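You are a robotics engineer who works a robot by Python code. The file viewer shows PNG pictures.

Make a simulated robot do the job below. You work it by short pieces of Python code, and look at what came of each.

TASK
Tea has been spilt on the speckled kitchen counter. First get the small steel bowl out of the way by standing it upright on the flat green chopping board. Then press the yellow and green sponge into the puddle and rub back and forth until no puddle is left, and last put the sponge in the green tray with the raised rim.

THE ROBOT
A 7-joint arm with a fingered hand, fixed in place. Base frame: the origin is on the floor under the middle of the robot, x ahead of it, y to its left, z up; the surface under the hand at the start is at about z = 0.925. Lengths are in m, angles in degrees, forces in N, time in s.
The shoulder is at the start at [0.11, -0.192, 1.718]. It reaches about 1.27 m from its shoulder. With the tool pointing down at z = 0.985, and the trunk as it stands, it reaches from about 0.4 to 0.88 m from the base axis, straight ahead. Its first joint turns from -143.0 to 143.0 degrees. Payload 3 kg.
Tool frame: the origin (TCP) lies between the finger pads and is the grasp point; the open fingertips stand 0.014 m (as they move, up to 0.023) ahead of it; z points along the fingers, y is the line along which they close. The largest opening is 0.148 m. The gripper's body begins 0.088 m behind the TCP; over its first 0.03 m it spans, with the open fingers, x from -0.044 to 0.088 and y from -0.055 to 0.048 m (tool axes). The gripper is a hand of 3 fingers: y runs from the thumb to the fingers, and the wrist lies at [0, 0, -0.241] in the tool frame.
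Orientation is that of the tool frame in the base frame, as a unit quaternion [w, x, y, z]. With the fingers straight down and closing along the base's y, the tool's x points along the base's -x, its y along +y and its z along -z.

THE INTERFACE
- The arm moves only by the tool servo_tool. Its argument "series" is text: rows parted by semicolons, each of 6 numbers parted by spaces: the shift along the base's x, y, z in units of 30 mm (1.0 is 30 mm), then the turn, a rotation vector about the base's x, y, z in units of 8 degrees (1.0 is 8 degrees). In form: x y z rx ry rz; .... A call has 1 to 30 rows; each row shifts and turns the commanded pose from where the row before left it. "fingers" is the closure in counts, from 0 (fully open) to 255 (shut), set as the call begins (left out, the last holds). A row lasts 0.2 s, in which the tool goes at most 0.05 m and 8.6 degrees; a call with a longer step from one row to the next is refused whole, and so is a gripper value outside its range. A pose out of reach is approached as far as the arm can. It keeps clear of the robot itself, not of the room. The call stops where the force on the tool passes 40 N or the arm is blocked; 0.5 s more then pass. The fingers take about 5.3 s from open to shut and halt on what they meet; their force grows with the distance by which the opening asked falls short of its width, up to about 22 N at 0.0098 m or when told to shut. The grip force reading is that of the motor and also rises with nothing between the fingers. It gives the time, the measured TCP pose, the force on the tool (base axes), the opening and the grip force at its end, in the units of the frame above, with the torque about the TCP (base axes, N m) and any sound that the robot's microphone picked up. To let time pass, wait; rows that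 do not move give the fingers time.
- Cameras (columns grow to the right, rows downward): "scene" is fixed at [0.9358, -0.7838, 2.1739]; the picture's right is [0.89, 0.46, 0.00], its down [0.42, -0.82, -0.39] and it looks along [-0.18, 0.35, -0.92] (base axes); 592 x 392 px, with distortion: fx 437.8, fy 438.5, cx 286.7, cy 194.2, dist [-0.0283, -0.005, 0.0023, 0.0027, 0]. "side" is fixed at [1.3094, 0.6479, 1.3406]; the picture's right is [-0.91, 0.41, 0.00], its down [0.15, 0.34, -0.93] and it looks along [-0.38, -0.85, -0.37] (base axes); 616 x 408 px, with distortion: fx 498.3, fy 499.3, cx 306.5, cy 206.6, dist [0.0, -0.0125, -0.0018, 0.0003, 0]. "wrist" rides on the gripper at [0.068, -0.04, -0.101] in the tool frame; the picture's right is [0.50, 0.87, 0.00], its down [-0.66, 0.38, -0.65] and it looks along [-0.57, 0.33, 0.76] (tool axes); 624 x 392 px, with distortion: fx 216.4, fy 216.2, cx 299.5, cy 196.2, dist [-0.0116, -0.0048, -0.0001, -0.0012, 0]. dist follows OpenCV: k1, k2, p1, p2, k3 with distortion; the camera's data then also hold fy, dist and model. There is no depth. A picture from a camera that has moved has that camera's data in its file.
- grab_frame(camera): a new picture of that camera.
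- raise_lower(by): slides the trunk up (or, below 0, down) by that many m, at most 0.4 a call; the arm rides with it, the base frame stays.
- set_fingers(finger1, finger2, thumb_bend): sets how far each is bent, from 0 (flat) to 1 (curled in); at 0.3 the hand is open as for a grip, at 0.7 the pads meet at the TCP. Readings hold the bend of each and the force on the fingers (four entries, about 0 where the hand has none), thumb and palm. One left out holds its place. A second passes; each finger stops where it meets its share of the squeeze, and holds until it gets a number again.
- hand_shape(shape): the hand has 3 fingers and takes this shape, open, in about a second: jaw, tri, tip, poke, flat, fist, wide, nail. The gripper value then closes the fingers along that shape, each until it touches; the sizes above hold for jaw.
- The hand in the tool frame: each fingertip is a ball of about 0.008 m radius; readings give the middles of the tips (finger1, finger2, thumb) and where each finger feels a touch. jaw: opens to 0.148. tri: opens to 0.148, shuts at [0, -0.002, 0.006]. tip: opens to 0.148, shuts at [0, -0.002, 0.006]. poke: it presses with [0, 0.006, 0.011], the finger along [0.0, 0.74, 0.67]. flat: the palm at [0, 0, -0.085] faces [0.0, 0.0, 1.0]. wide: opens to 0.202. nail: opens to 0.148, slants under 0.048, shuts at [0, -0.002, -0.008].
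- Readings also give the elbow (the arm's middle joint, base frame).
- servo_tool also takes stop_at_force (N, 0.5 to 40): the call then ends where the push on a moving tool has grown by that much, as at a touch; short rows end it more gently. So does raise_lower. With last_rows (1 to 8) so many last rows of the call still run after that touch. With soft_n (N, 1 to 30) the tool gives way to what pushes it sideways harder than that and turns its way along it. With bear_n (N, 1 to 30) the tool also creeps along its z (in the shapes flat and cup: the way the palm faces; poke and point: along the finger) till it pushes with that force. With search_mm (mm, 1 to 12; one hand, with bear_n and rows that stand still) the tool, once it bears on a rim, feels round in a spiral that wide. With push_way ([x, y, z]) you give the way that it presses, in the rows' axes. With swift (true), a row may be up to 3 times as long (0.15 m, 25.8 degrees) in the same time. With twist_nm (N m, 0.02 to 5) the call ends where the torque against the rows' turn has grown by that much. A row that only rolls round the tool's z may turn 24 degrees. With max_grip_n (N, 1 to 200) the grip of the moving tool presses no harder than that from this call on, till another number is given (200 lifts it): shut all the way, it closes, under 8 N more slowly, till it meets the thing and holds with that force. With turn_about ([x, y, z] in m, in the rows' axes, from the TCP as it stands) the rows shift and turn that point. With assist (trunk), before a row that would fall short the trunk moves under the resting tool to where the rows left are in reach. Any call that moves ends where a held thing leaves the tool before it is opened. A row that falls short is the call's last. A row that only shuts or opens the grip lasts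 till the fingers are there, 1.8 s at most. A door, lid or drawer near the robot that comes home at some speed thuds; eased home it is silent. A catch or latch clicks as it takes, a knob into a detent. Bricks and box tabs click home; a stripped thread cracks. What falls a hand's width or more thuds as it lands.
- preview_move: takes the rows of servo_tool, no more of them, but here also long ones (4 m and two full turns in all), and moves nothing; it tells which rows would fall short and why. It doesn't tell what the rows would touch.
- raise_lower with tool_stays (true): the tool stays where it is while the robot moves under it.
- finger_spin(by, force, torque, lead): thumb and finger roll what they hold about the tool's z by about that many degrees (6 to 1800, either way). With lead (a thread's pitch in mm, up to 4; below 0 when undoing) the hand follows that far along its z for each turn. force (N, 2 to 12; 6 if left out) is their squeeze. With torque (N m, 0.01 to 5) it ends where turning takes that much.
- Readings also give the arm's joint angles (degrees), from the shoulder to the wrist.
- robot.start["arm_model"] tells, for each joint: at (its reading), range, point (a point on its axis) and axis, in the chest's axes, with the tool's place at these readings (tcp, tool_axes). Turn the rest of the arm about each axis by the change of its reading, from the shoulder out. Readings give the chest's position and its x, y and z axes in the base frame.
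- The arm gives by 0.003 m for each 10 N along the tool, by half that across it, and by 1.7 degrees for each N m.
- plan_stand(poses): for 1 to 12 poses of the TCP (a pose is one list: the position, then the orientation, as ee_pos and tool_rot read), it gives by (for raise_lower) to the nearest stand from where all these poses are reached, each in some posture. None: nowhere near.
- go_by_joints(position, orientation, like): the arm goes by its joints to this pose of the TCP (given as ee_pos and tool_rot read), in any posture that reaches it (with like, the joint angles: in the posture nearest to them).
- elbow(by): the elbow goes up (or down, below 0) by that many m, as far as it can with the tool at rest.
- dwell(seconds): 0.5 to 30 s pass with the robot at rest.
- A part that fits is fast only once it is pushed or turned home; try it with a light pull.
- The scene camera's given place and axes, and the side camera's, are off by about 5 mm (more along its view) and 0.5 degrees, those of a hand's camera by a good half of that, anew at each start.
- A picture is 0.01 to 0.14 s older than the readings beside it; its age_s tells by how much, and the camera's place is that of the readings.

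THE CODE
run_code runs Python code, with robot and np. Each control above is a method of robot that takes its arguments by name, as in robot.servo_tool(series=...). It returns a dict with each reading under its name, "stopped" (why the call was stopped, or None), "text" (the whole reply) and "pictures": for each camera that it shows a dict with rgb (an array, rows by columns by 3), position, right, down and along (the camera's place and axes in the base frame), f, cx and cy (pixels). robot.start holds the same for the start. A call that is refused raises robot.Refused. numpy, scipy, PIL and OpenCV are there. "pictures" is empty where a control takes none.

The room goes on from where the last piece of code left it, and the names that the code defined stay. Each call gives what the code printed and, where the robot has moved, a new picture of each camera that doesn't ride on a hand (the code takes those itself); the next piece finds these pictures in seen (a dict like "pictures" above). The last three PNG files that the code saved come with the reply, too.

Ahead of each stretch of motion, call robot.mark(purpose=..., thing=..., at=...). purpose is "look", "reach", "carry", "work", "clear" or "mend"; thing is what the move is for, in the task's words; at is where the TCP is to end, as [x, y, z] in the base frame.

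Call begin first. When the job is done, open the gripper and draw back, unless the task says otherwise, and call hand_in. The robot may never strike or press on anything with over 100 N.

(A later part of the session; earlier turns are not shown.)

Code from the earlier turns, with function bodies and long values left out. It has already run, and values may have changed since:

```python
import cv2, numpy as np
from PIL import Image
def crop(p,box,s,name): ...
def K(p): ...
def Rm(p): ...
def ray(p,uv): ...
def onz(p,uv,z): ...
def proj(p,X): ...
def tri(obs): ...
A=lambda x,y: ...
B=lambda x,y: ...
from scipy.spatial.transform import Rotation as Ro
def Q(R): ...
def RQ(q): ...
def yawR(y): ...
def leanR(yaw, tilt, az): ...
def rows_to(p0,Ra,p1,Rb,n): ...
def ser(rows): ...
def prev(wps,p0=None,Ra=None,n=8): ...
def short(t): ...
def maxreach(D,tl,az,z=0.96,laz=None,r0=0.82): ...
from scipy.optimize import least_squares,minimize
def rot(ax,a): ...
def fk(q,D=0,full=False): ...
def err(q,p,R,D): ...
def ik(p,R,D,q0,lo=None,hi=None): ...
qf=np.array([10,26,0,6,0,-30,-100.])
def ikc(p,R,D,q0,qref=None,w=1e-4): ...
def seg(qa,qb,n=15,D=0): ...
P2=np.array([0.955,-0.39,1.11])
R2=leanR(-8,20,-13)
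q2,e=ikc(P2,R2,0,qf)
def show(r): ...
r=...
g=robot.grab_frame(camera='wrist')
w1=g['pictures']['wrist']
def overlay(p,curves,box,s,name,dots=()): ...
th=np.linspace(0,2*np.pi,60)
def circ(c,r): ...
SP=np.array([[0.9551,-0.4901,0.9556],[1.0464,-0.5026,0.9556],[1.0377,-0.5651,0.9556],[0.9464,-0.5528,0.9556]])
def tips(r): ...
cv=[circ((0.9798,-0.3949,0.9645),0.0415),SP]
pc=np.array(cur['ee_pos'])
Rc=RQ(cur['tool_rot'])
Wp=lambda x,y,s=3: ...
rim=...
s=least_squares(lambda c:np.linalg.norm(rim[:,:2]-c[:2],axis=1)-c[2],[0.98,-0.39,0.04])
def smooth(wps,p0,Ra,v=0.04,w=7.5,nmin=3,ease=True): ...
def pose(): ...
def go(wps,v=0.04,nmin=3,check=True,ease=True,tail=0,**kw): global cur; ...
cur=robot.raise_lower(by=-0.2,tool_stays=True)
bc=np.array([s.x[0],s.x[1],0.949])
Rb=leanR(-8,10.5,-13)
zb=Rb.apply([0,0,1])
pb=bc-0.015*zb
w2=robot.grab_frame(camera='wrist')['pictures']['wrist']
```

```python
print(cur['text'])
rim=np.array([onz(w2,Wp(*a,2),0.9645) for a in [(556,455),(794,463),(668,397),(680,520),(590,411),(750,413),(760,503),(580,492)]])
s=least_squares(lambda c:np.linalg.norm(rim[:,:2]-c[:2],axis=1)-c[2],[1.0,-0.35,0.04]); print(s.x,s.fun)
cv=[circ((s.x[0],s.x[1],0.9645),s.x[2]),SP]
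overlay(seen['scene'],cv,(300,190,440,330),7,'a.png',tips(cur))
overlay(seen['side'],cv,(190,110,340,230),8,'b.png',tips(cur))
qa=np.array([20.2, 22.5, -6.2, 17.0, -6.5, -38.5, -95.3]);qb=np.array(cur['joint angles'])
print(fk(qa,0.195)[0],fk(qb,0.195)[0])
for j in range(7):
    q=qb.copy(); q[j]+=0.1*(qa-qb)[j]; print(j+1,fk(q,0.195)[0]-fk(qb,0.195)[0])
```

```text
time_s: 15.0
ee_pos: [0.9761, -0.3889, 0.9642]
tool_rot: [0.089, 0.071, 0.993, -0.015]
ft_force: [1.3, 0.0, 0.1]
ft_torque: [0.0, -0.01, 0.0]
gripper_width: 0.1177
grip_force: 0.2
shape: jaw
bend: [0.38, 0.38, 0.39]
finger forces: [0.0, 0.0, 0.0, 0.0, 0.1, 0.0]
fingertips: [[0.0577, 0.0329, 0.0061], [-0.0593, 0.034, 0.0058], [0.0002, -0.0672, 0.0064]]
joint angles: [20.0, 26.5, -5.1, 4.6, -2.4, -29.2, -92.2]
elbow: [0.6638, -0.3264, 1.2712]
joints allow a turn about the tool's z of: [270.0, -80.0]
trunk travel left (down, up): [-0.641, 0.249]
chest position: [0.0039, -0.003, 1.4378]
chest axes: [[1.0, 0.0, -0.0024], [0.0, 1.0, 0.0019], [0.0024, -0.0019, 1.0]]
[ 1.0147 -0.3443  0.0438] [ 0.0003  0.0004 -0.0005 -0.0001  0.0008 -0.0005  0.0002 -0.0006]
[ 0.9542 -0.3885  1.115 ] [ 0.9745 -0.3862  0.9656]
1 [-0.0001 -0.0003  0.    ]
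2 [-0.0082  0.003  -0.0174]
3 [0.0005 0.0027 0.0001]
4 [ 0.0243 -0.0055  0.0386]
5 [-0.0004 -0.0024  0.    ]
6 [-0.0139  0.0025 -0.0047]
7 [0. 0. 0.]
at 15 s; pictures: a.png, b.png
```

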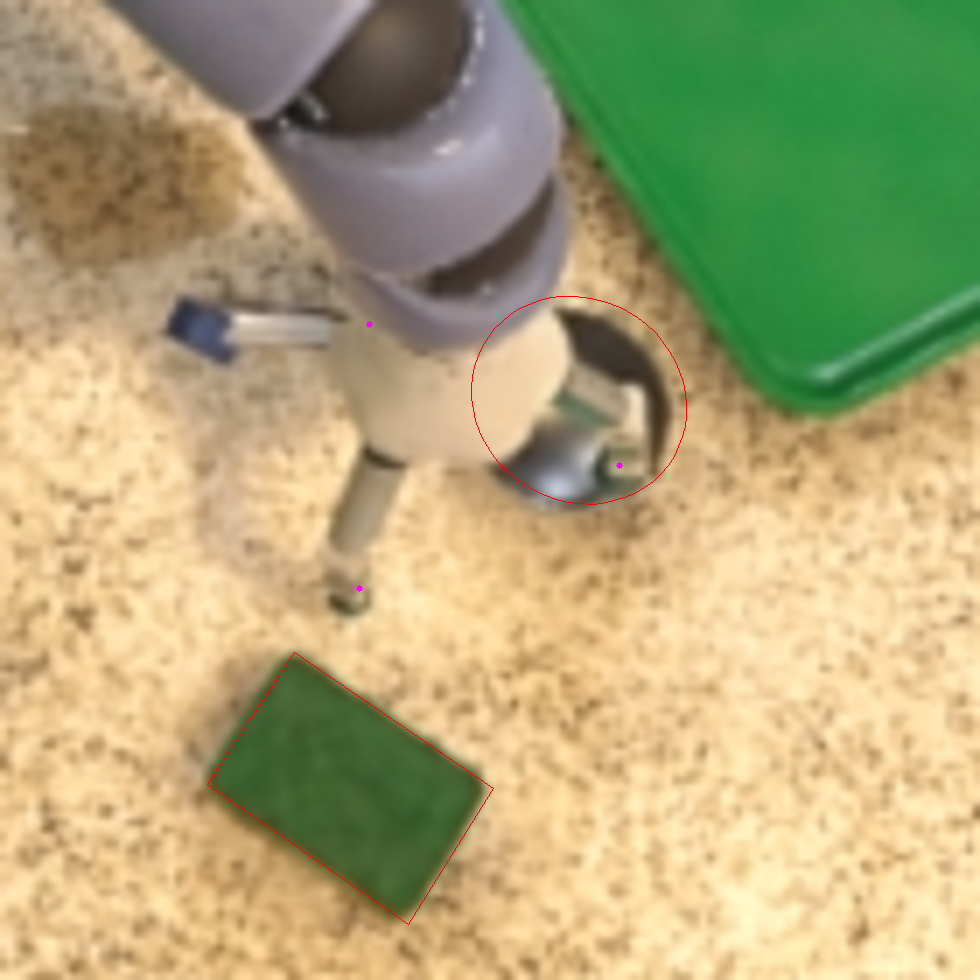

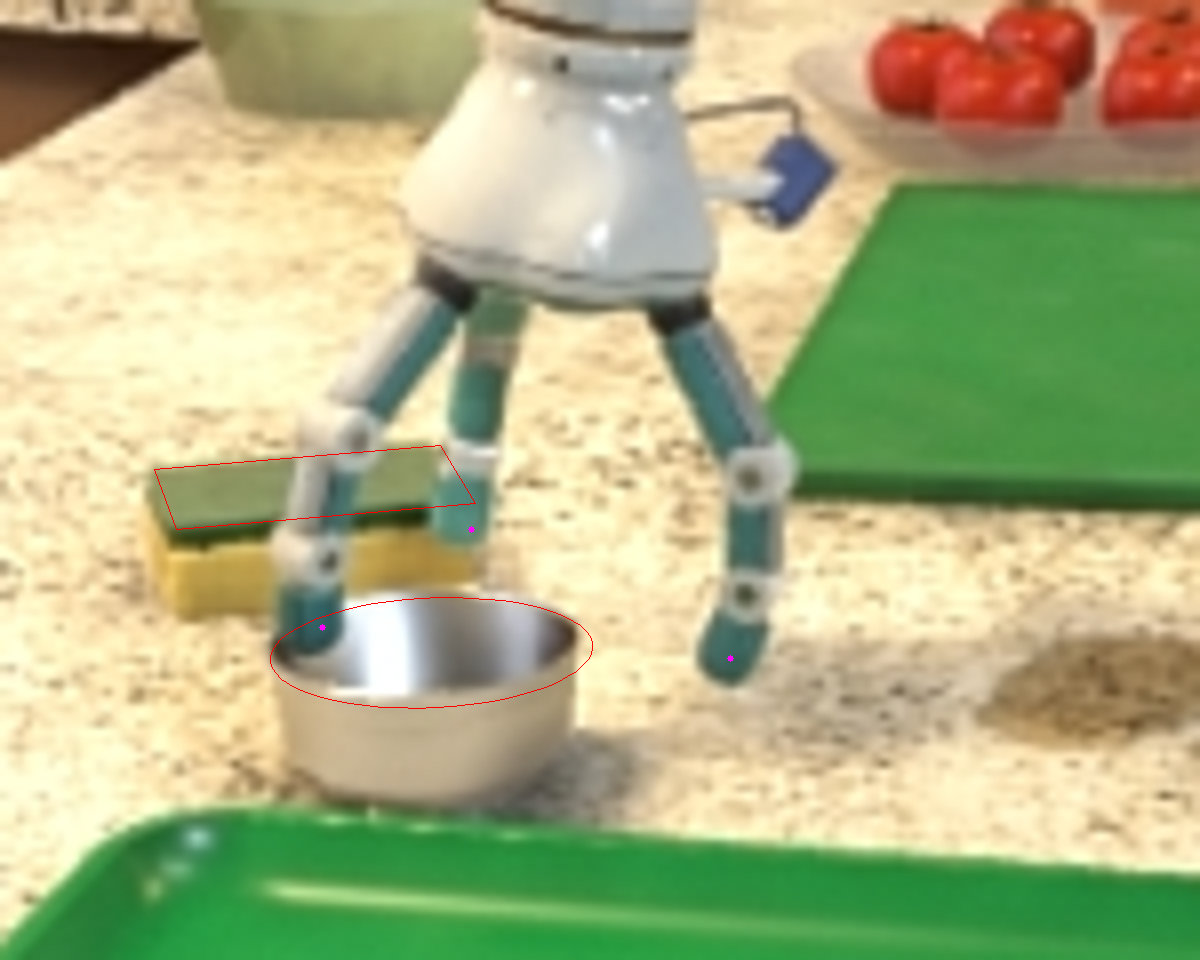

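```python
bc=np.array([1.012,-0.346,0.925+0.0205]); Rb=leanR(-38,15,-10); zb=Rb.apply([0,0,1])
pb=bc-0.006*zb; print(pb)
p0,Ra=pose()
print(prev([(p0+[0,0,0.055],Ra,3),(pb-0.068*zb,Rb,5),(pb,Rb,5),(pb+[0.005,0,0],Rb,1)],p0,Ra))
robot.mark(purpose='mend',thing='small steel bowl',at=pb.tolist())
rows=smooth([(p0+[-0.003,0.002,0.056],Ra),(pb-0.068*zb,Rb)],p0,Ra,v=0.012,w=5)
cur=robot.servo_tool(series=ser(rows)); print(len(rows)); show(cur)
w3=robot.grab_frame(camera='wrist')['pictures']['wrist']
overlay(w3,[circ((bc[0],bc[1],0.9655),0.0425)],(0,0,624,392),3,'w.png',tips(cur)); print(tips(cur))
```

```text
[ 1.0105 -0.3457  0.9513]
would fall short: row 14 (row 14: the arm can't take that pose from this posture; short by 0.005 m and 0.0 degrees; the last pose is in reach with the trunk moved by -0.05 m; with assist the robot looks for a place from which the rows are in reach)
fingertips at the last pose, as now bent (base frame): [[0.992, -0.284, 0.936], [1.082, -0.354, 0.964], [0.977, -0.399, 0.938]]
14
{'stopped': None, 'time_s': 18.3, 'ee_pos': [0.9914, -0.3424, 1.0161], 'tool_rot': [0.129, 0.319, 0.939, 0.02], 'ft_force': [-0.2, 0.2, 0.2], 'ft_torque': [0.0, 0.0, 0.03], 'gripper_width': 0.1177, 'grip_force': 0.1, 'shape': 'jaw', 'bend': [0.38, 0.38, 0.39], 'finger forces': [0.0, 0.0, 0.0, 0.0, 0.1, 0.0], 'fingertips': [[0.0577, 0.0329, 0.0061], [-0.0593, 0.034, 0.0058], [0.0002, -0.0672, 0.0064]], 'joint angles': [14.1, 24.4, -3.4, 10.1, -2.7, -32.8, -61.0], 'elbow': [0.6552, -0.2882, 1.2597], "joints allow a turn about the tool's z of": [240.0, -120.0], 'trunk travel left (down, up)': [-0.641, 0.249], 'chest position': [0.0038, -0.0027, 1.4378]}
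[[ 0.9684 -0.2816  1.0009]
 [ 1.0583 -0.3514  1.0282]
 [ 0.953  -0.396   1.0018]]
at 18 s; pictures: scene, side, w.png
```

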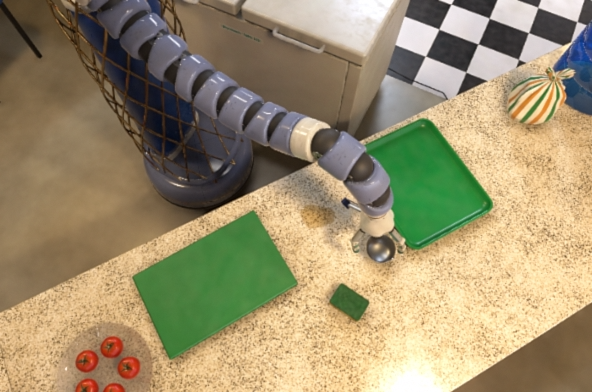

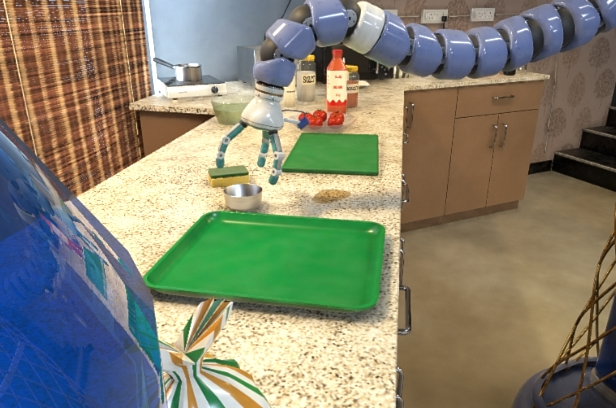

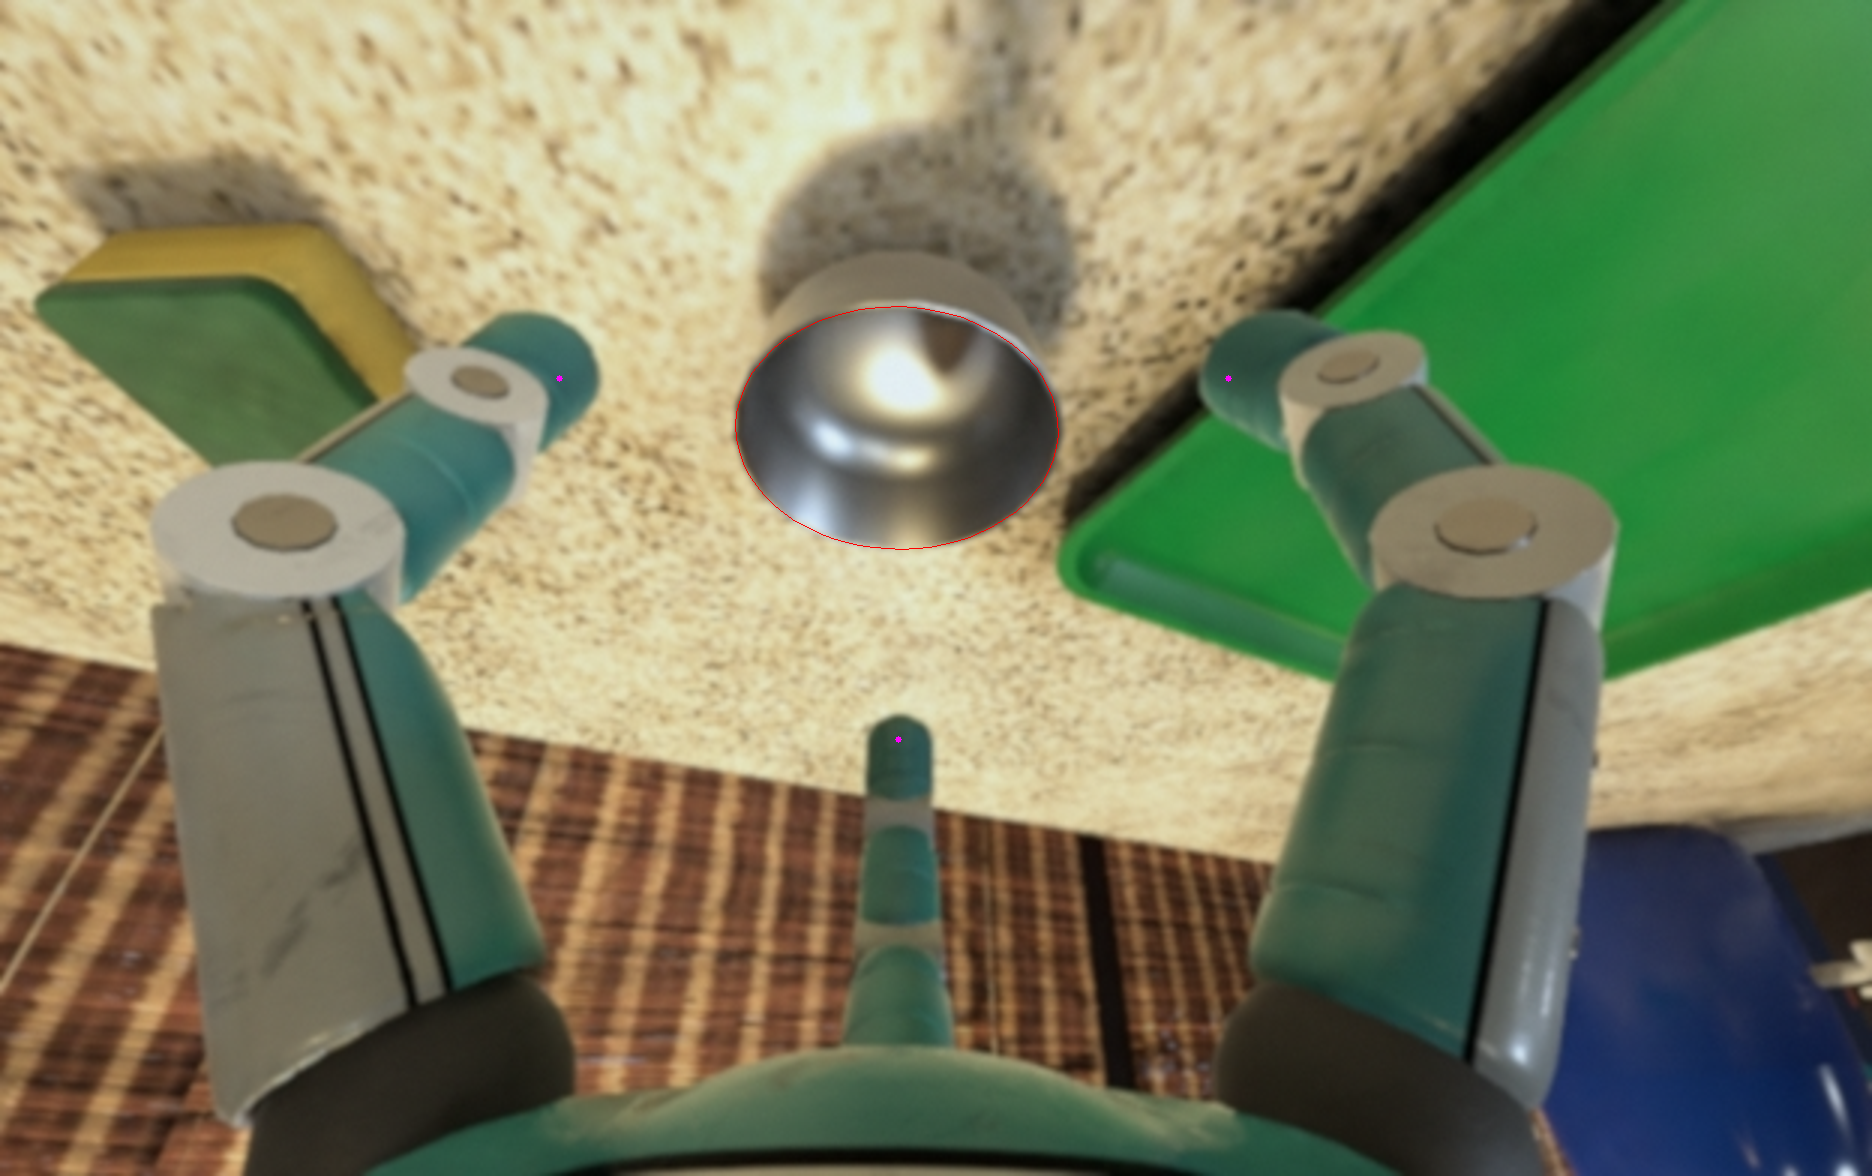

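```python
robot.mark(purpose='reach',thing='small steel bowl',at=pb.tolist())
go([(pb+[0,0,0.05],Rb)],v=0.01,nmin=4,fingers=15)
cur=robot.raise_lower(by=float(pb[2]+0.0005-cur['ee_pos'][2]),stop_at_force=4); show(cur); print(tips(cur))
w3=robot.grab_frame(camera='wrist')['pictures']['wrist']
overlay(w3,[circ((bc[0],bc[1],0.9655),0.0425)],(0,0,624,392),2,'w.png',tips(cur))
sdp=robot.grab_frame(camera='side')['pictures']['side']; overlay(sdp,[],(190,120,320,230),7,'b.png',tips(cur))
```

```text
4 rows
{'stopped': None, 'time_s': 19.5, 'ee_pos': [1.0124, -0.3448, 1.0033], 'tool_rot': [0.128, 0.324, 0.937, 0.019], 'ft_force': [0.1, 0.4, 0.3], 'ft_torque': [0.02, 0.01, 0.01], 'gripper_width': 0.1384, 'grip_force': 0.0, 'shape': 'jaw', 'bend': [0.32, 0.33, 0.33], 'finger forces': [0.1, 0.0, 0.0, 0.0, 0.0, 0.0], 'fingertips': [[0.0672, 0.039, 0.0062], [-0.0668, 0.0392, 0.0059], [0.0008, -0.0775, 0.0058]], 'joint angles': [13.7, 27.1, -3.0, 5.0, -1.6, -28.8, -59.9], 'elbow': [0.675, -0.2934, 1.2898], "joints allow a turn about the tool's z of": [230.0, -110.0], 'trunk travel left (down, up)': [-0.641, 0.249], 'chest position': [0.004, -0.0028, 1.4378]}
{'stopped': None, 'time_s': 23.5, 'ee_pos': [1.0107, -0.3448, 0.9496], 'tool_rot': [0.129, 0.324, 0.937, 0.02], 'ft_force': [-1.2, -0.2, 0.1], 'ft_torque': [-0.01, 0.01, -0.01], 'gripper_width': 0.1384, 'grip_force': 0.0, 'shape': 'jaw', 'bend': [0.32, 0.33, 0.33], 'finger forces': [0.0, 0.0, 0.0, 0.0, 0.0, 0.0], 'fingertips': [[0.0672, 0.039, 0.0062], [-0.0668, 0.0392, 0.0059], [0.0008, -0.0775, 0.0058]], 'joint angles': [13.9, 27.0, -3.1, 5.2, -1.7, -28.9, -59.9], 'elbow': [0.6733, -0.2902, 1.2389], 'trunk travel left (down, up)': [-0.589, 0.301], 'chest position': [0.0029, -0.0026, 1.3841]}
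[[ 0.9849 -0.2732  0.933 ]
 [ 1.0864 -0.355   0.9639]
 [ 0.9649 -0.4057  0.9344]]
at 23 s; pictures: scene, side, w.png, b.png
```

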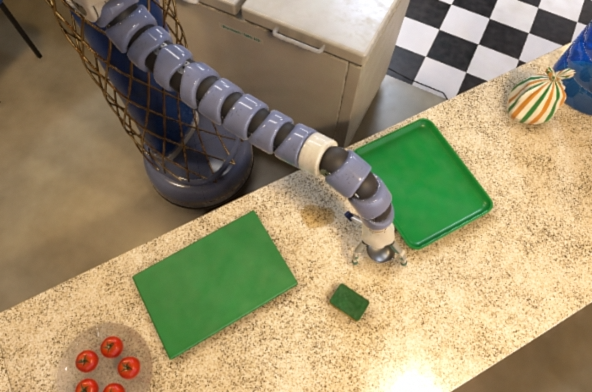

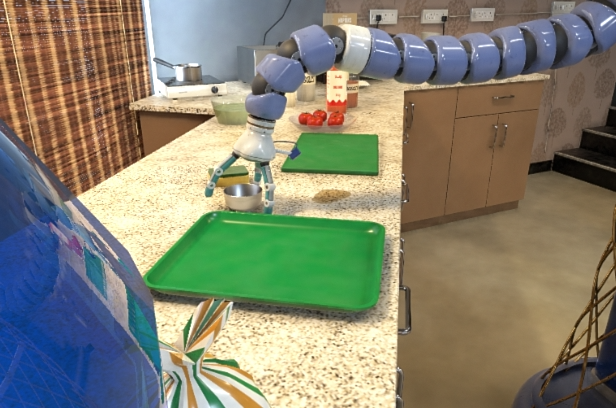

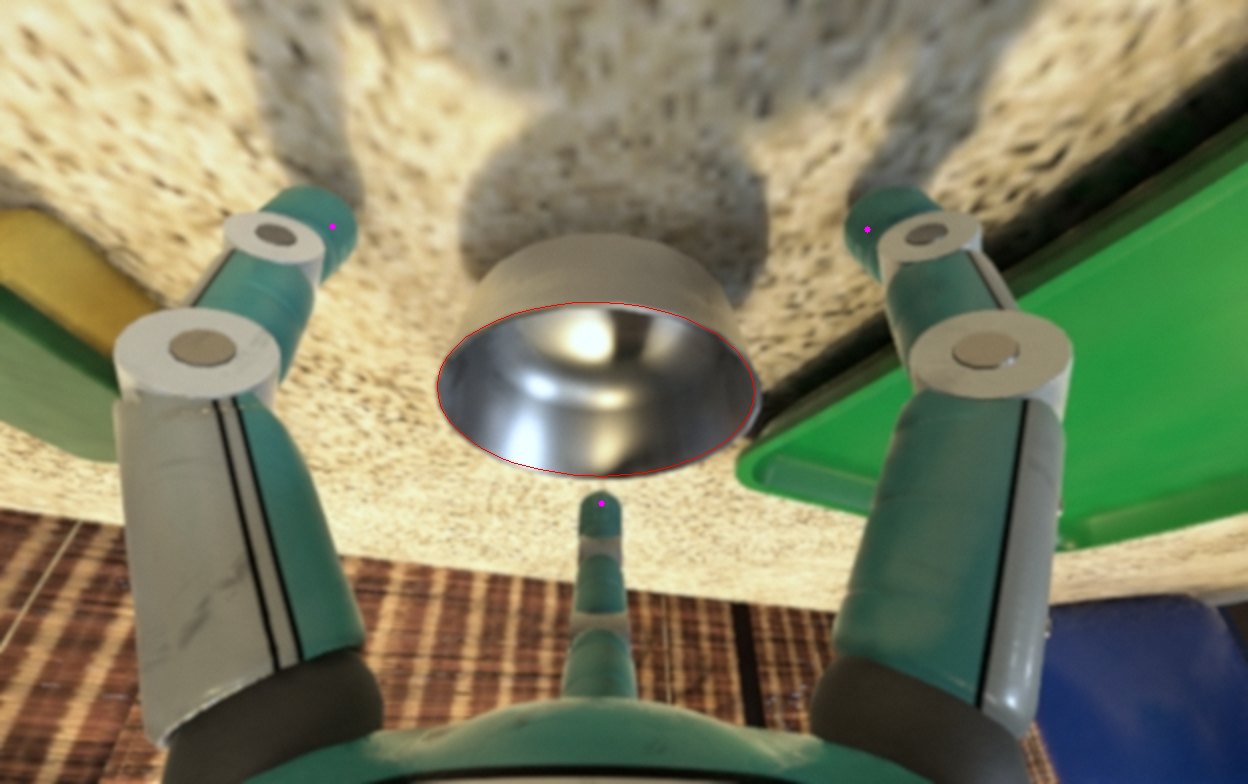

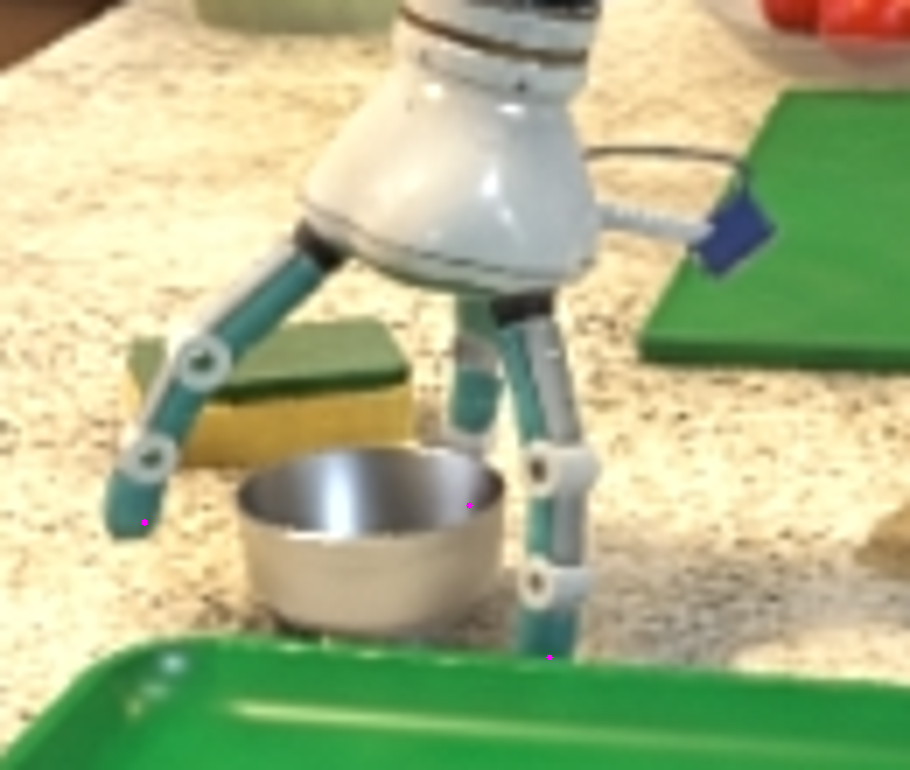

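```python
rows=[np.array([0,0,0.0012/0.03,0,0,0])]*3+[np.zeros(6)]*13
cur=robot.servo_tool(series=ser(rows),fingers=170,max_grip_n=8); show(cur); print(tips(cur))
def pics(cv=(),box=(190,120,320,230),s=7):
    global wp,sdp
    wp=robot.grab_frame(camera='wrist')['pictures']['wrist']; overlay(wp,cv,(0,0,624,392),2,'w.png',tips(cur))
    sdp=robot.grab_frame(camera='side')['pictures']['side']; overlay(sdp,[],box,s,'b.png',tips(cur))
pics([circ((bc[0],bc[1],0.9655),0.0425)])
```

```text
{'stopped': None, 'time_s': 26.8, 'ee_pos': [1.0115, -0.3462, 0.9539], 'tool_rot': [0.128, 0.324, 0.937, 0.02], 'ft_force': [0.1, 0.7, -0.6], 'mean force': [-0.01, -0.1, -0.09], 'ft_torque': [0.0, -0.01, 0.0], 'gripper_width': 0.0775, 'grip_force': 8.4, 'shape': 'jaw', 'bend': [0.51, 0.52, 0.47], 'finger forces': [6.6, 5.7, 0.0, 0.0, 6.6, 0.0], 'fingertips': [[0.0376, 0.0211, 0.0057], [-0.0351, 0.0188, 0.006], [0.0003, -0.052, 0.0057]], 'touch': [[0.0337, 0.0168, 0.0054], [-0.0303, 0.0185, 0.003], [0.0017, -0.0456, 0.0056]], 'joint angles': [13.9, 27.0, -3.1, 5.3, -1.7, -29.1, -59.9], 'elbow': [0.6753, -0.2915, 1.2353], "joints allow a turn about the tool's z of": [230.0, -110.0], 'trunk travel left (down, up)': [-0.589, 0.301], 'chest position': [0.0029, -0.0025, 1.3842]}
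[[ 0.9972 -0.3068  0.9424]
 [ 1.0509 -0.3531  0.9583]
 [ 0.9814 -0.3873  0.9421]]
at 27 s; pictures: scene, side, w.png, b.png
```

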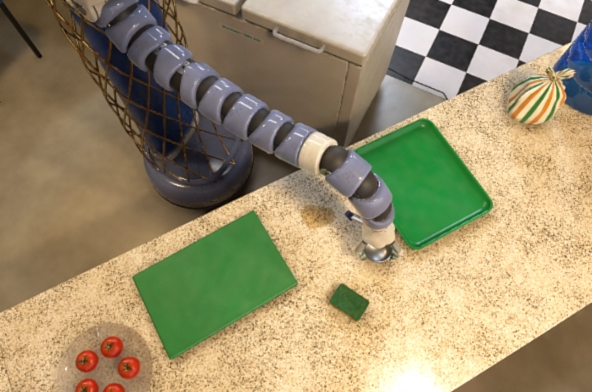

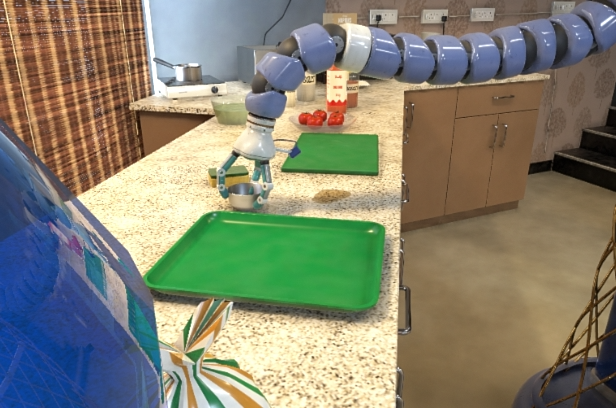

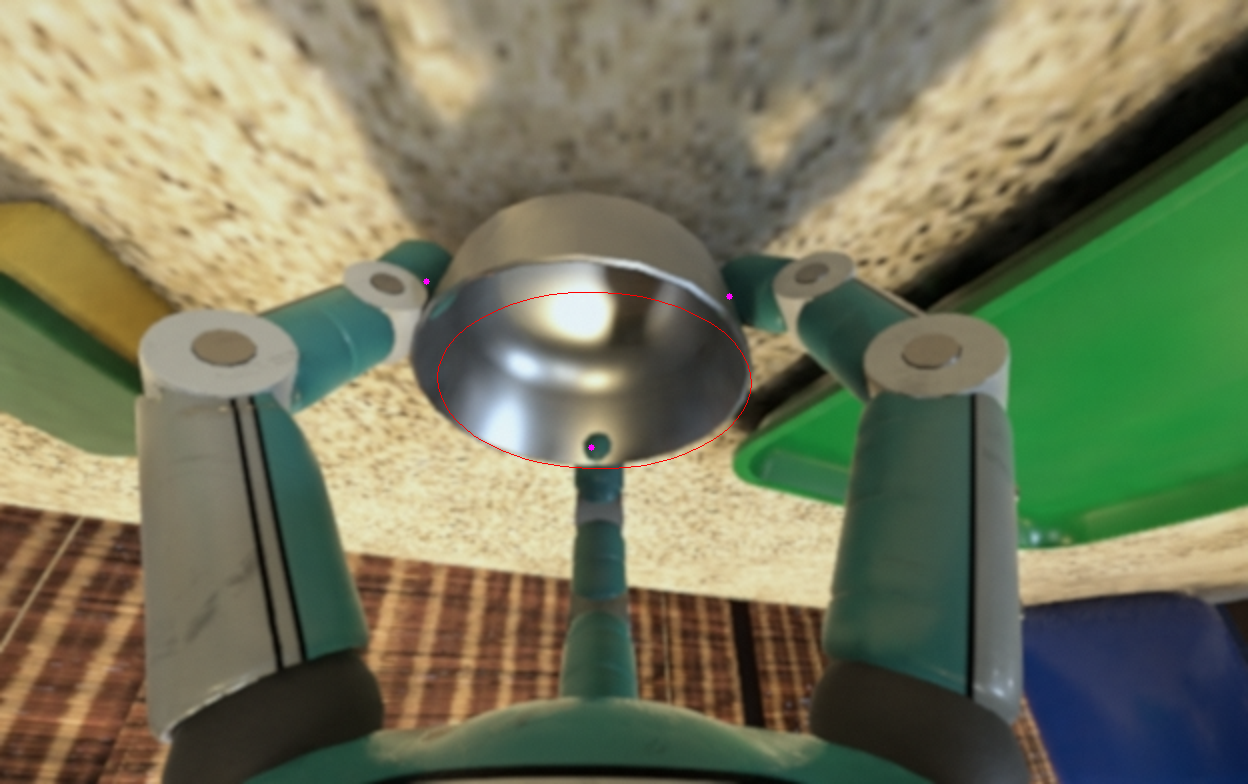

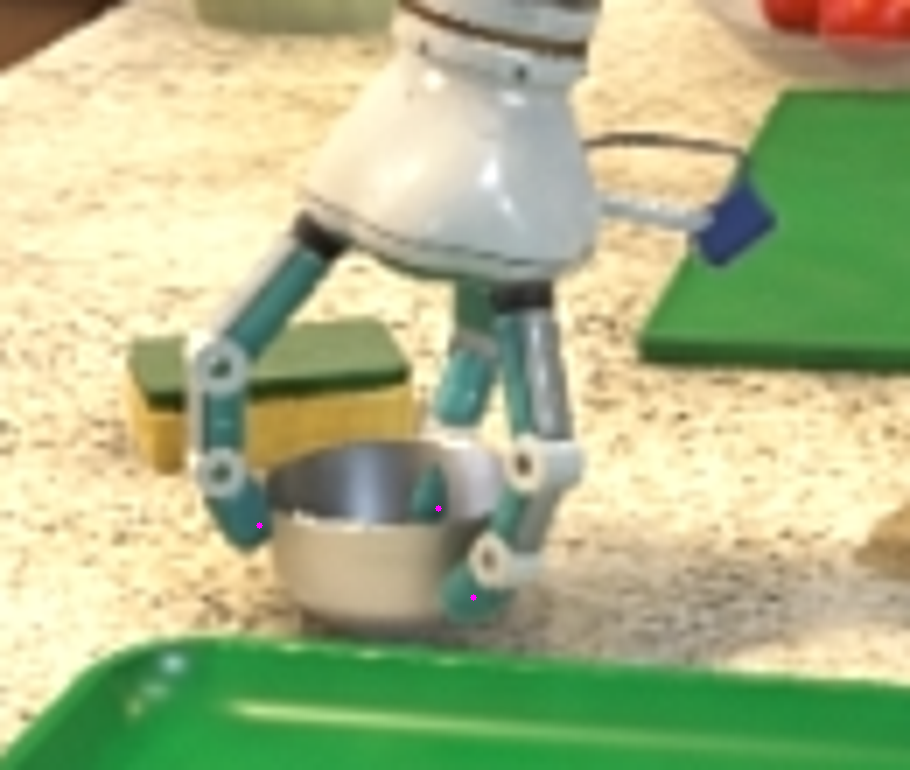

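```python
p0,Ra=pose()
for xy in [(0.715,-0.60),(0.71,-0.63),(0.68,-0.67)]:
  for dy in (-10,-24):
    Rbo=Ro.from_euler('z',dy,degrees=True)*Ra
    W=[(p0+[-0.012,0,0.075],Ra),((xy[0]+0.02,xy[1]+0.02,1.02),Rbo),((xy[0],xy[1],0.995),Rbo)]
    rows=smooth(W,p0,Ra,v=0.026)
    q,e=ikc((xy[0],xy[1],1.0),Rbo,0.25,np.array([60,18,-25,18,-45,-39,-60.]))
    print(xy,dy,len(rows),short(robot.preview_move(series=ser(rows[:30]))['text']),q.round(0),round(e,4),fk(q,0.25,True)[2][:13,2].min().round(3))
```

```text
(0.715, -0.6) -10 25 ok [ 67.  15. -36.  20. -55. -39. -93.] 0.0062 1.115
(0.715, -0.6) -24 25 ok [ 65.  15. -36.  20. -58. -39. -79.] 0.0 1.116
(0.71, -0.63) -10 26 ok [ 73.  15. -36.  19. -50. -39. -91.] 0.0016 1.122
(0.71, -0.63) -24 26 ok [ 68.  15. -35.  20. -53. -39. -79.] 0.0 1.119
(0.68, -0.67) -10 29 ok [ 78.  15. -36.  18. -48. -39. -94.] 0.0031 1.123
(0.68, -0.67) -24 29 ok [ 74.  15. -35.  19. -52. -39. -82.] 0.0 1.12
at 27 s; pictures: scene, side
```

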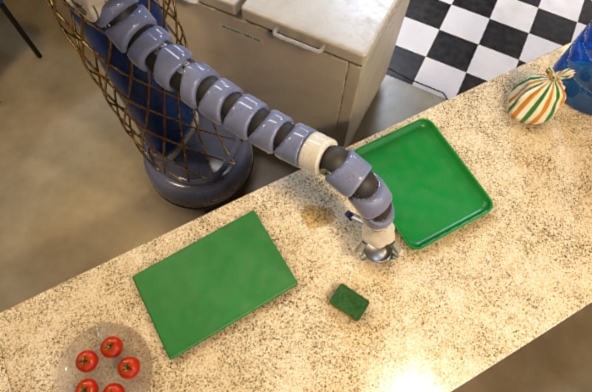

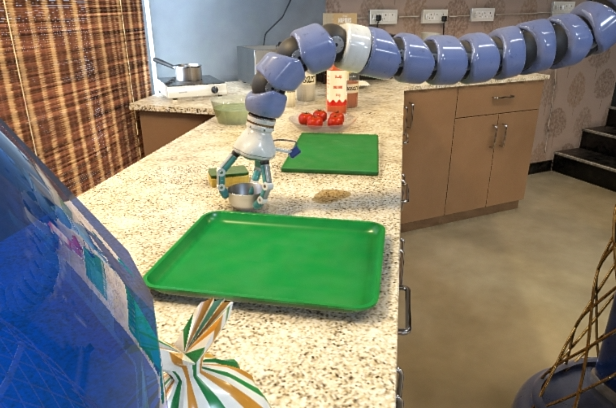

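```python
z_grasp=cur['ee_pos'][2]
pB=np.array([0.715,-0.60,z_grasp+0.012])
robot.mark(purpose='carry',thing='small steel bowl',at=pB.tolist())
cur=robot.raise_lower(by=0.055); show(cur)
assert cur['stopped'] is None and cur['gripper_width']>0.07
p0,Ra=pose(); Rbo=Ro.from_euler('z',-15,degrees=True)*Ra
go([((0.87,-0.46,1.035),Ro.from_euler('z',-7,degrees=True)*Ra),(pB+[0,0,0.035],Rbo)],v=0.028)
pics(box=(260,60,400,190))
```

```text
{'stopped': None, 'time_s': 28.3, 'ee_pos': [1.0103, -0.3457, 1.0094], 'tool_rot': [0.128, 0.324, 0.937, 0.02], 'ft_force': [0.9, 0.3, -0.5], 'ft_torque': [0.01, 0.03, 0.02], 'gripper_width': 0.0776, 'grip_force': 7.4, 'shape': 'jaw', 'bend': [0.51, 0.53, 0.47], 'finger forces': [6.4, 5.4, 0.1, 0.1, 6.8, 0.1], 'fingertips': [[0.0376, 0.0211, 0.0057], [-0.0351, 0.0188, 0.006], [0.0003, -0.052, 0.0057]], 'touch': [[0.0339, 0.0172, 0.0052], [-0.0311, 0.0171, 0.003], [0.0012, -0.0459, 0.0065]], 'joint angles': [13.8, 27.0, -3.1, 5.4, -1.7, -29.1, -59.9], 'elbow': [0.6726, -0.2916, 1.291], 'trunk travel left (down, up)': [-0.644, 0.246], 'chest position': [0.0036, -0.0029, 1.4411]}
20 rows
{'stopped': None, 'time_s': 33.2, 'ee_pos': [0.7136, -0.5986, 1.0015], 'tool_rot': [0.13, 0.443, 0.887, 0.003], 'ft_force': [0.7, 0.4, 0.5], 'ft_torque': [-0.02, -0.06, 0.0], 'gripper_width': 0.0776, 'grip_force': 7.7, 'shape': 'jaw', 'bend': [0.51, 0.52, 0.46], 'finger forces': [6.4, 4.6, 0.1, 0.0, 7.3, 0.0], 'fingertips': [[0.0376, 0.0211, 0.0057], [-0.0365, 0.0186, 0.0062], [0.0003, -0.052, 0.0057]], 'touch': [[0.0342, 0.0175, 0.0062], [-0.0313, 0.0169, 0.0041], [0.0012, -0.0463, 0.0061]], 'joint angles': [60.3, 13.4, -30.8, 21.8, -50.8, -38.6, -89.5], 'elbow': [0.5025, -0.3663, 1.1923], "joints allow a turn about the tool's z of": [260.0, -80.0], 'trunk travel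 left (down, up)': [-0.644, 0.246], 'chest position': [0.0022, -0.0033, 1.4388]}
at 33 s; pictures: scene, side, w.png, b.png
```

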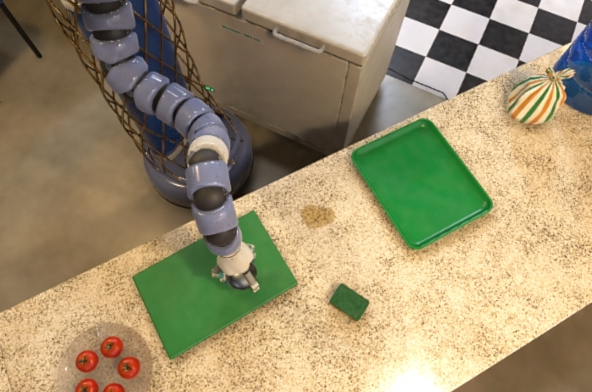

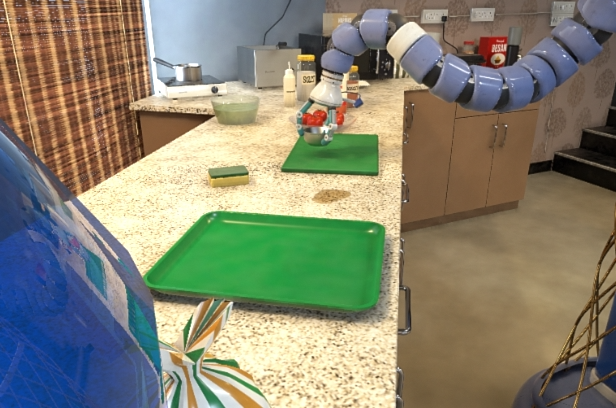

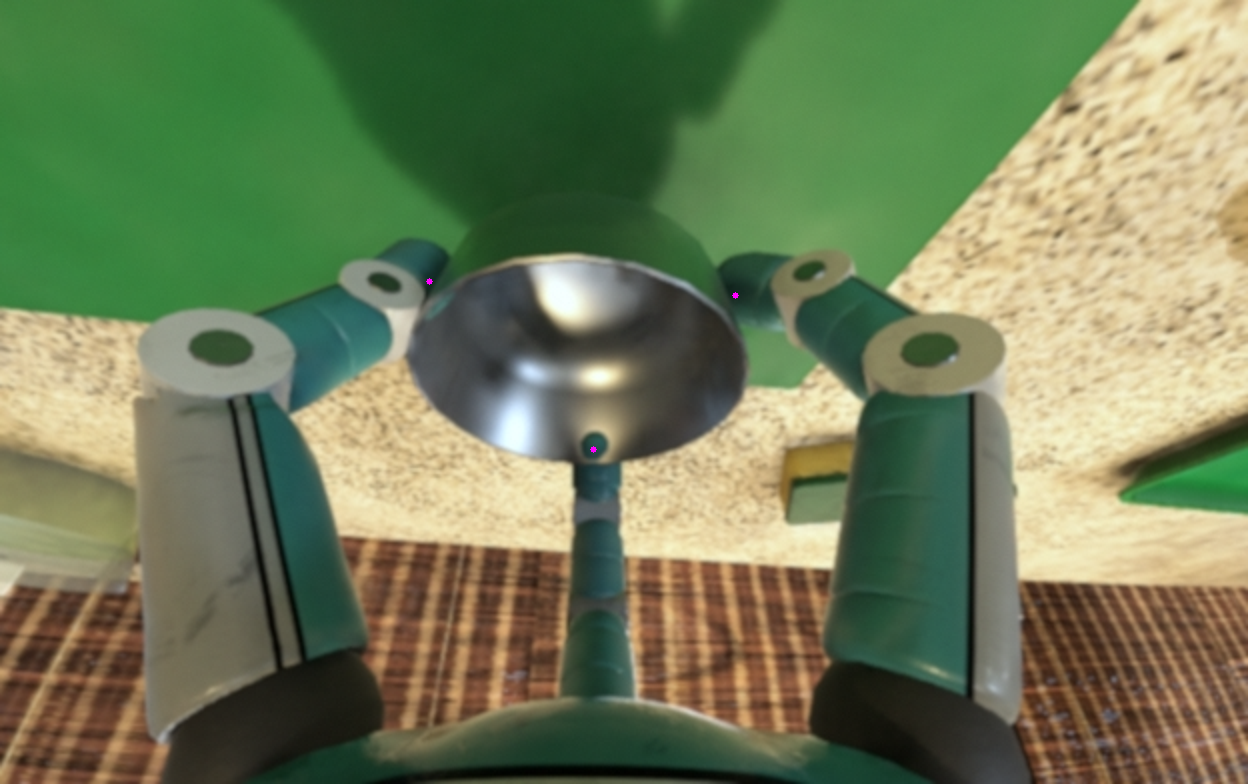

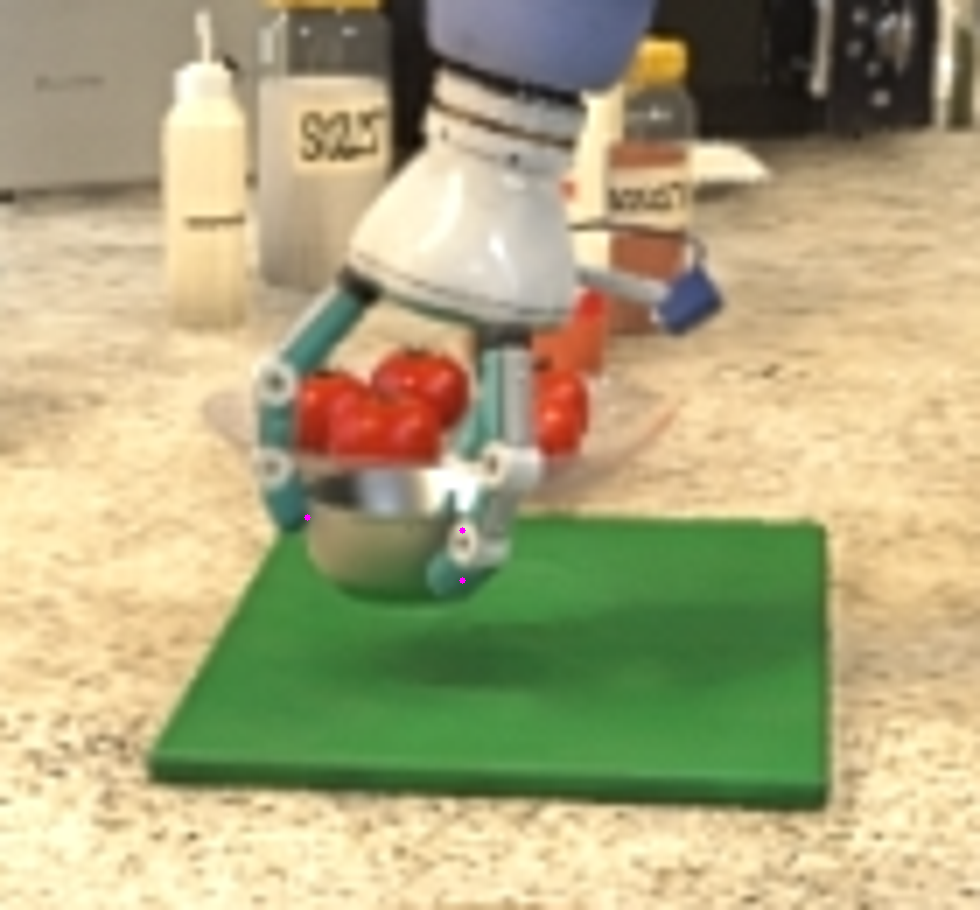

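```python
def down(steps): return ser([np.array([0,0,-d/30,0,0,0]) for d in steps])
cur=robot.servo_tool(series=down([3,5,5,5,4,4,3,2,2,1.5,1.5,1.5,1.5,1.5,1.5]),stop_at_force=2.5); show(cur)
pics(box=(260,80,400,190))
```

```text
{'stopped': "stopped in row 11: the force on the tool changed by as much as was asked; the commanded pose now lies on the row's line, as far along as the tool got", 'time_s': 36.0, 'ee_pos': [0.7161, -0.5988, 0.9704], 'tool_rot': [0.129, 0.443, 0.887, 0.002], 'ft_force': [0.4, -0.3, 1.2], 'ft_torque': [0.02, 0.01, 0.06], 'gripper_width': 0.0774, 'grip_force': 8.0, 'shape': 'jaw', 'bend': [0.51, 0.53, 0.46], 'finger forces': [6.8, 4.6, 0.0, 0.0, 7.7, 0.0], 'fingertips': [[0.038, 0.0197, 0.0066], [-0.0365, 0.0186, 0.0062], [0.0003, -0.052, 0.0057]], 'touch': [[0.0343, 0.016, 0.0055], [-0.0309, 0.017, 0.0036], [0.0014, -0.0468, 0.0052]], 'joint angles': [60.5, 12.6, -30.0, 21.4, -49.2, -37.5, -88.9], 'elbow': [0.4987, -0.3647, 1.1704], "joints allow a turn about the tool's z of": [260.0, -80.0], 'trunk travel left (down, up)': [-0.643, 0.247], 'chest position': [0.0021, -0.0032, 1.4388], 'stopped in row 11': "the force on the tool changed by as much as was asked; the commanded pose now lies on the row's line, as far along as the tool got"}
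at 36 s; pictures: scene, side, w.png, b.png
```

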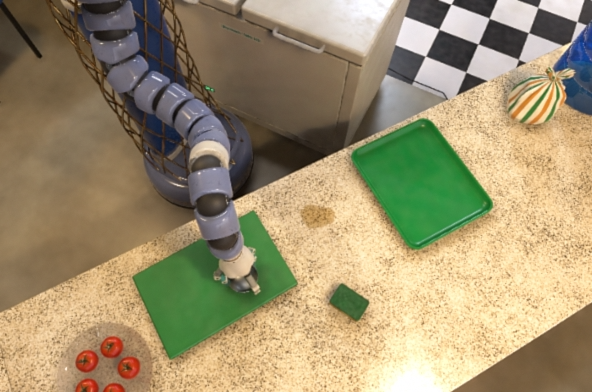

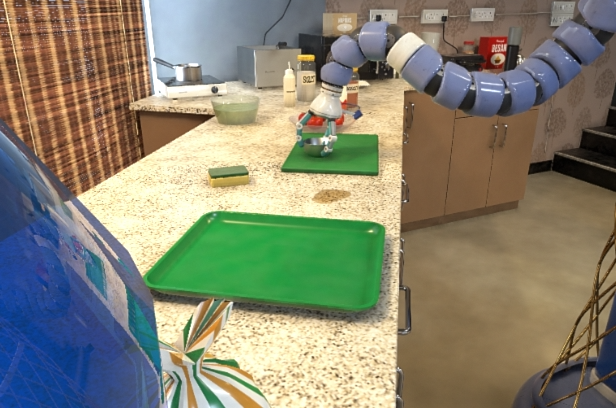

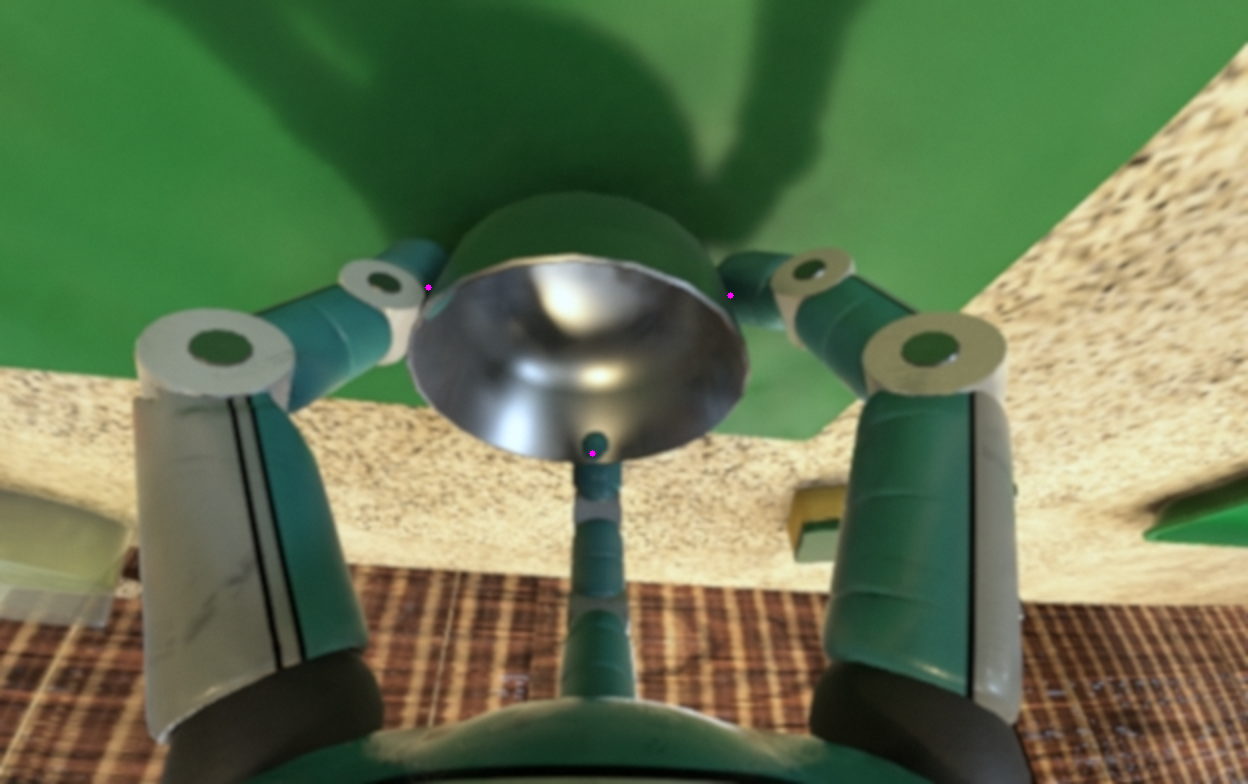

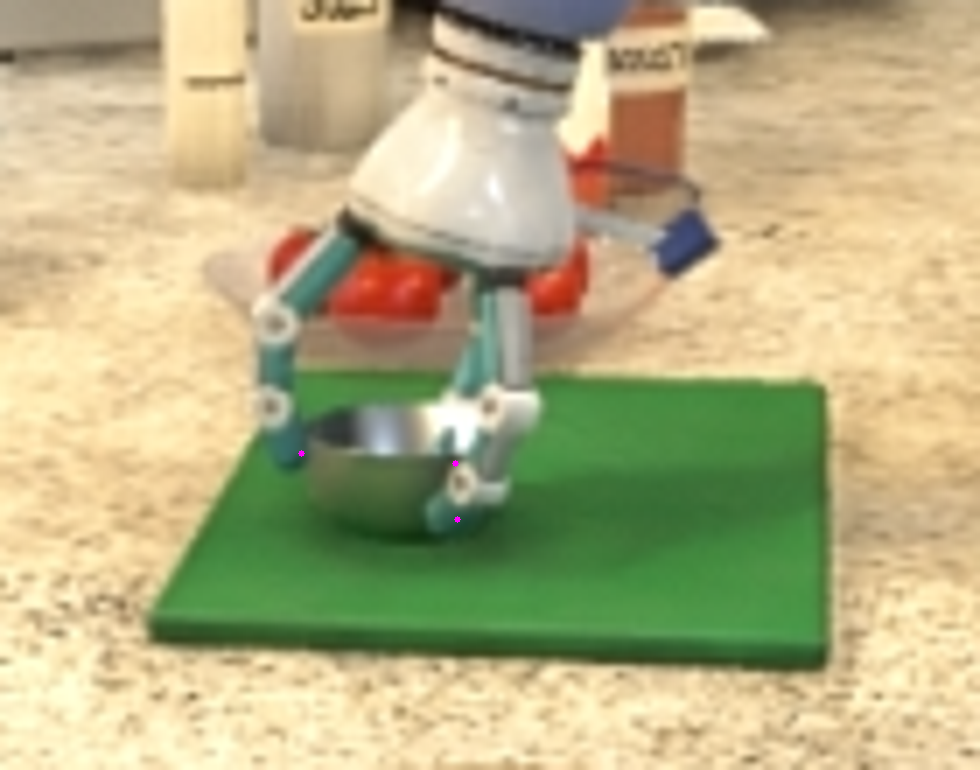

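```python
d=robot.dwell(seconds=0.5); mf=d.get('mean force',d['ft_force']); print(mf,d['ee_pos'])
assert mf[2]>0.1
p0,Ra=pose(); up=p0+[-0.006,0.003,0.072]
robot.mark(purpose='clear',thing='small steel bowl',at=up.tolist())
cur=robot.servo_tool(series='0 0 0 0 0 0',fingers=20); show(cur)
p0,Ra=pose()
for tl in (0,3,6):
    Ru=Ro.from_rotvec(np.radians(tl)*np.array([np.sin(np.radians(-25)),-np.cos(np.radians(-25)),0]))*Ra
    print(tl,short(robot.preview_move(series=ser(smooth([(up,Ru)],p0,Ra,v=0.012)))['text']))
pics(box=(260,80,400,190))
```

```text
[0.03, -0.31, 0.56] [0.7159, -0.5992, 0.9703]
{'stopped': None, 'time_s': 38.0, 'ee_pos': [0.7156, -0.5988, 0.9686], 'tool_rot': [0.13, 0.443, 0.887, 0.003], 'ft_force': [0.4, -0.6, -0.1], 'mean force': [0.33, -0.19, 0.28], 'ft_torque': [-0.01, 0.02, 0.01], 'gripper_width': 0.1363, 'grip_force': 0.1, 'shape': 'jaw', 'bend': [0.33, 0.33, 0.33], 'finger forces': [0.1, 0.0, 0.0, 0.1, 0.1, 0.1], 'fingertips': [[0.0664, 0.038, 0.0064], [-0.0663, 0.0383, 0.006], [-0.0001, -0.0776, 0.0058]], 'joint angles': [60.6, 12.6, -30.0, 21.4, -49.0, -37.5, -88.9], 'elbow': [0.4971, -0.3642, 1.168], "joints allow a turn about the tool's z of": [260.0, -80.0], 'trunk travel left (down, up)': [-0.643, 0.247], 'chest position': [0.0021, -0.0032, 1.4388]}
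0 ok
3 ok
6 ok
at 38 s; pictures: scene, side, w.png, b.png
```

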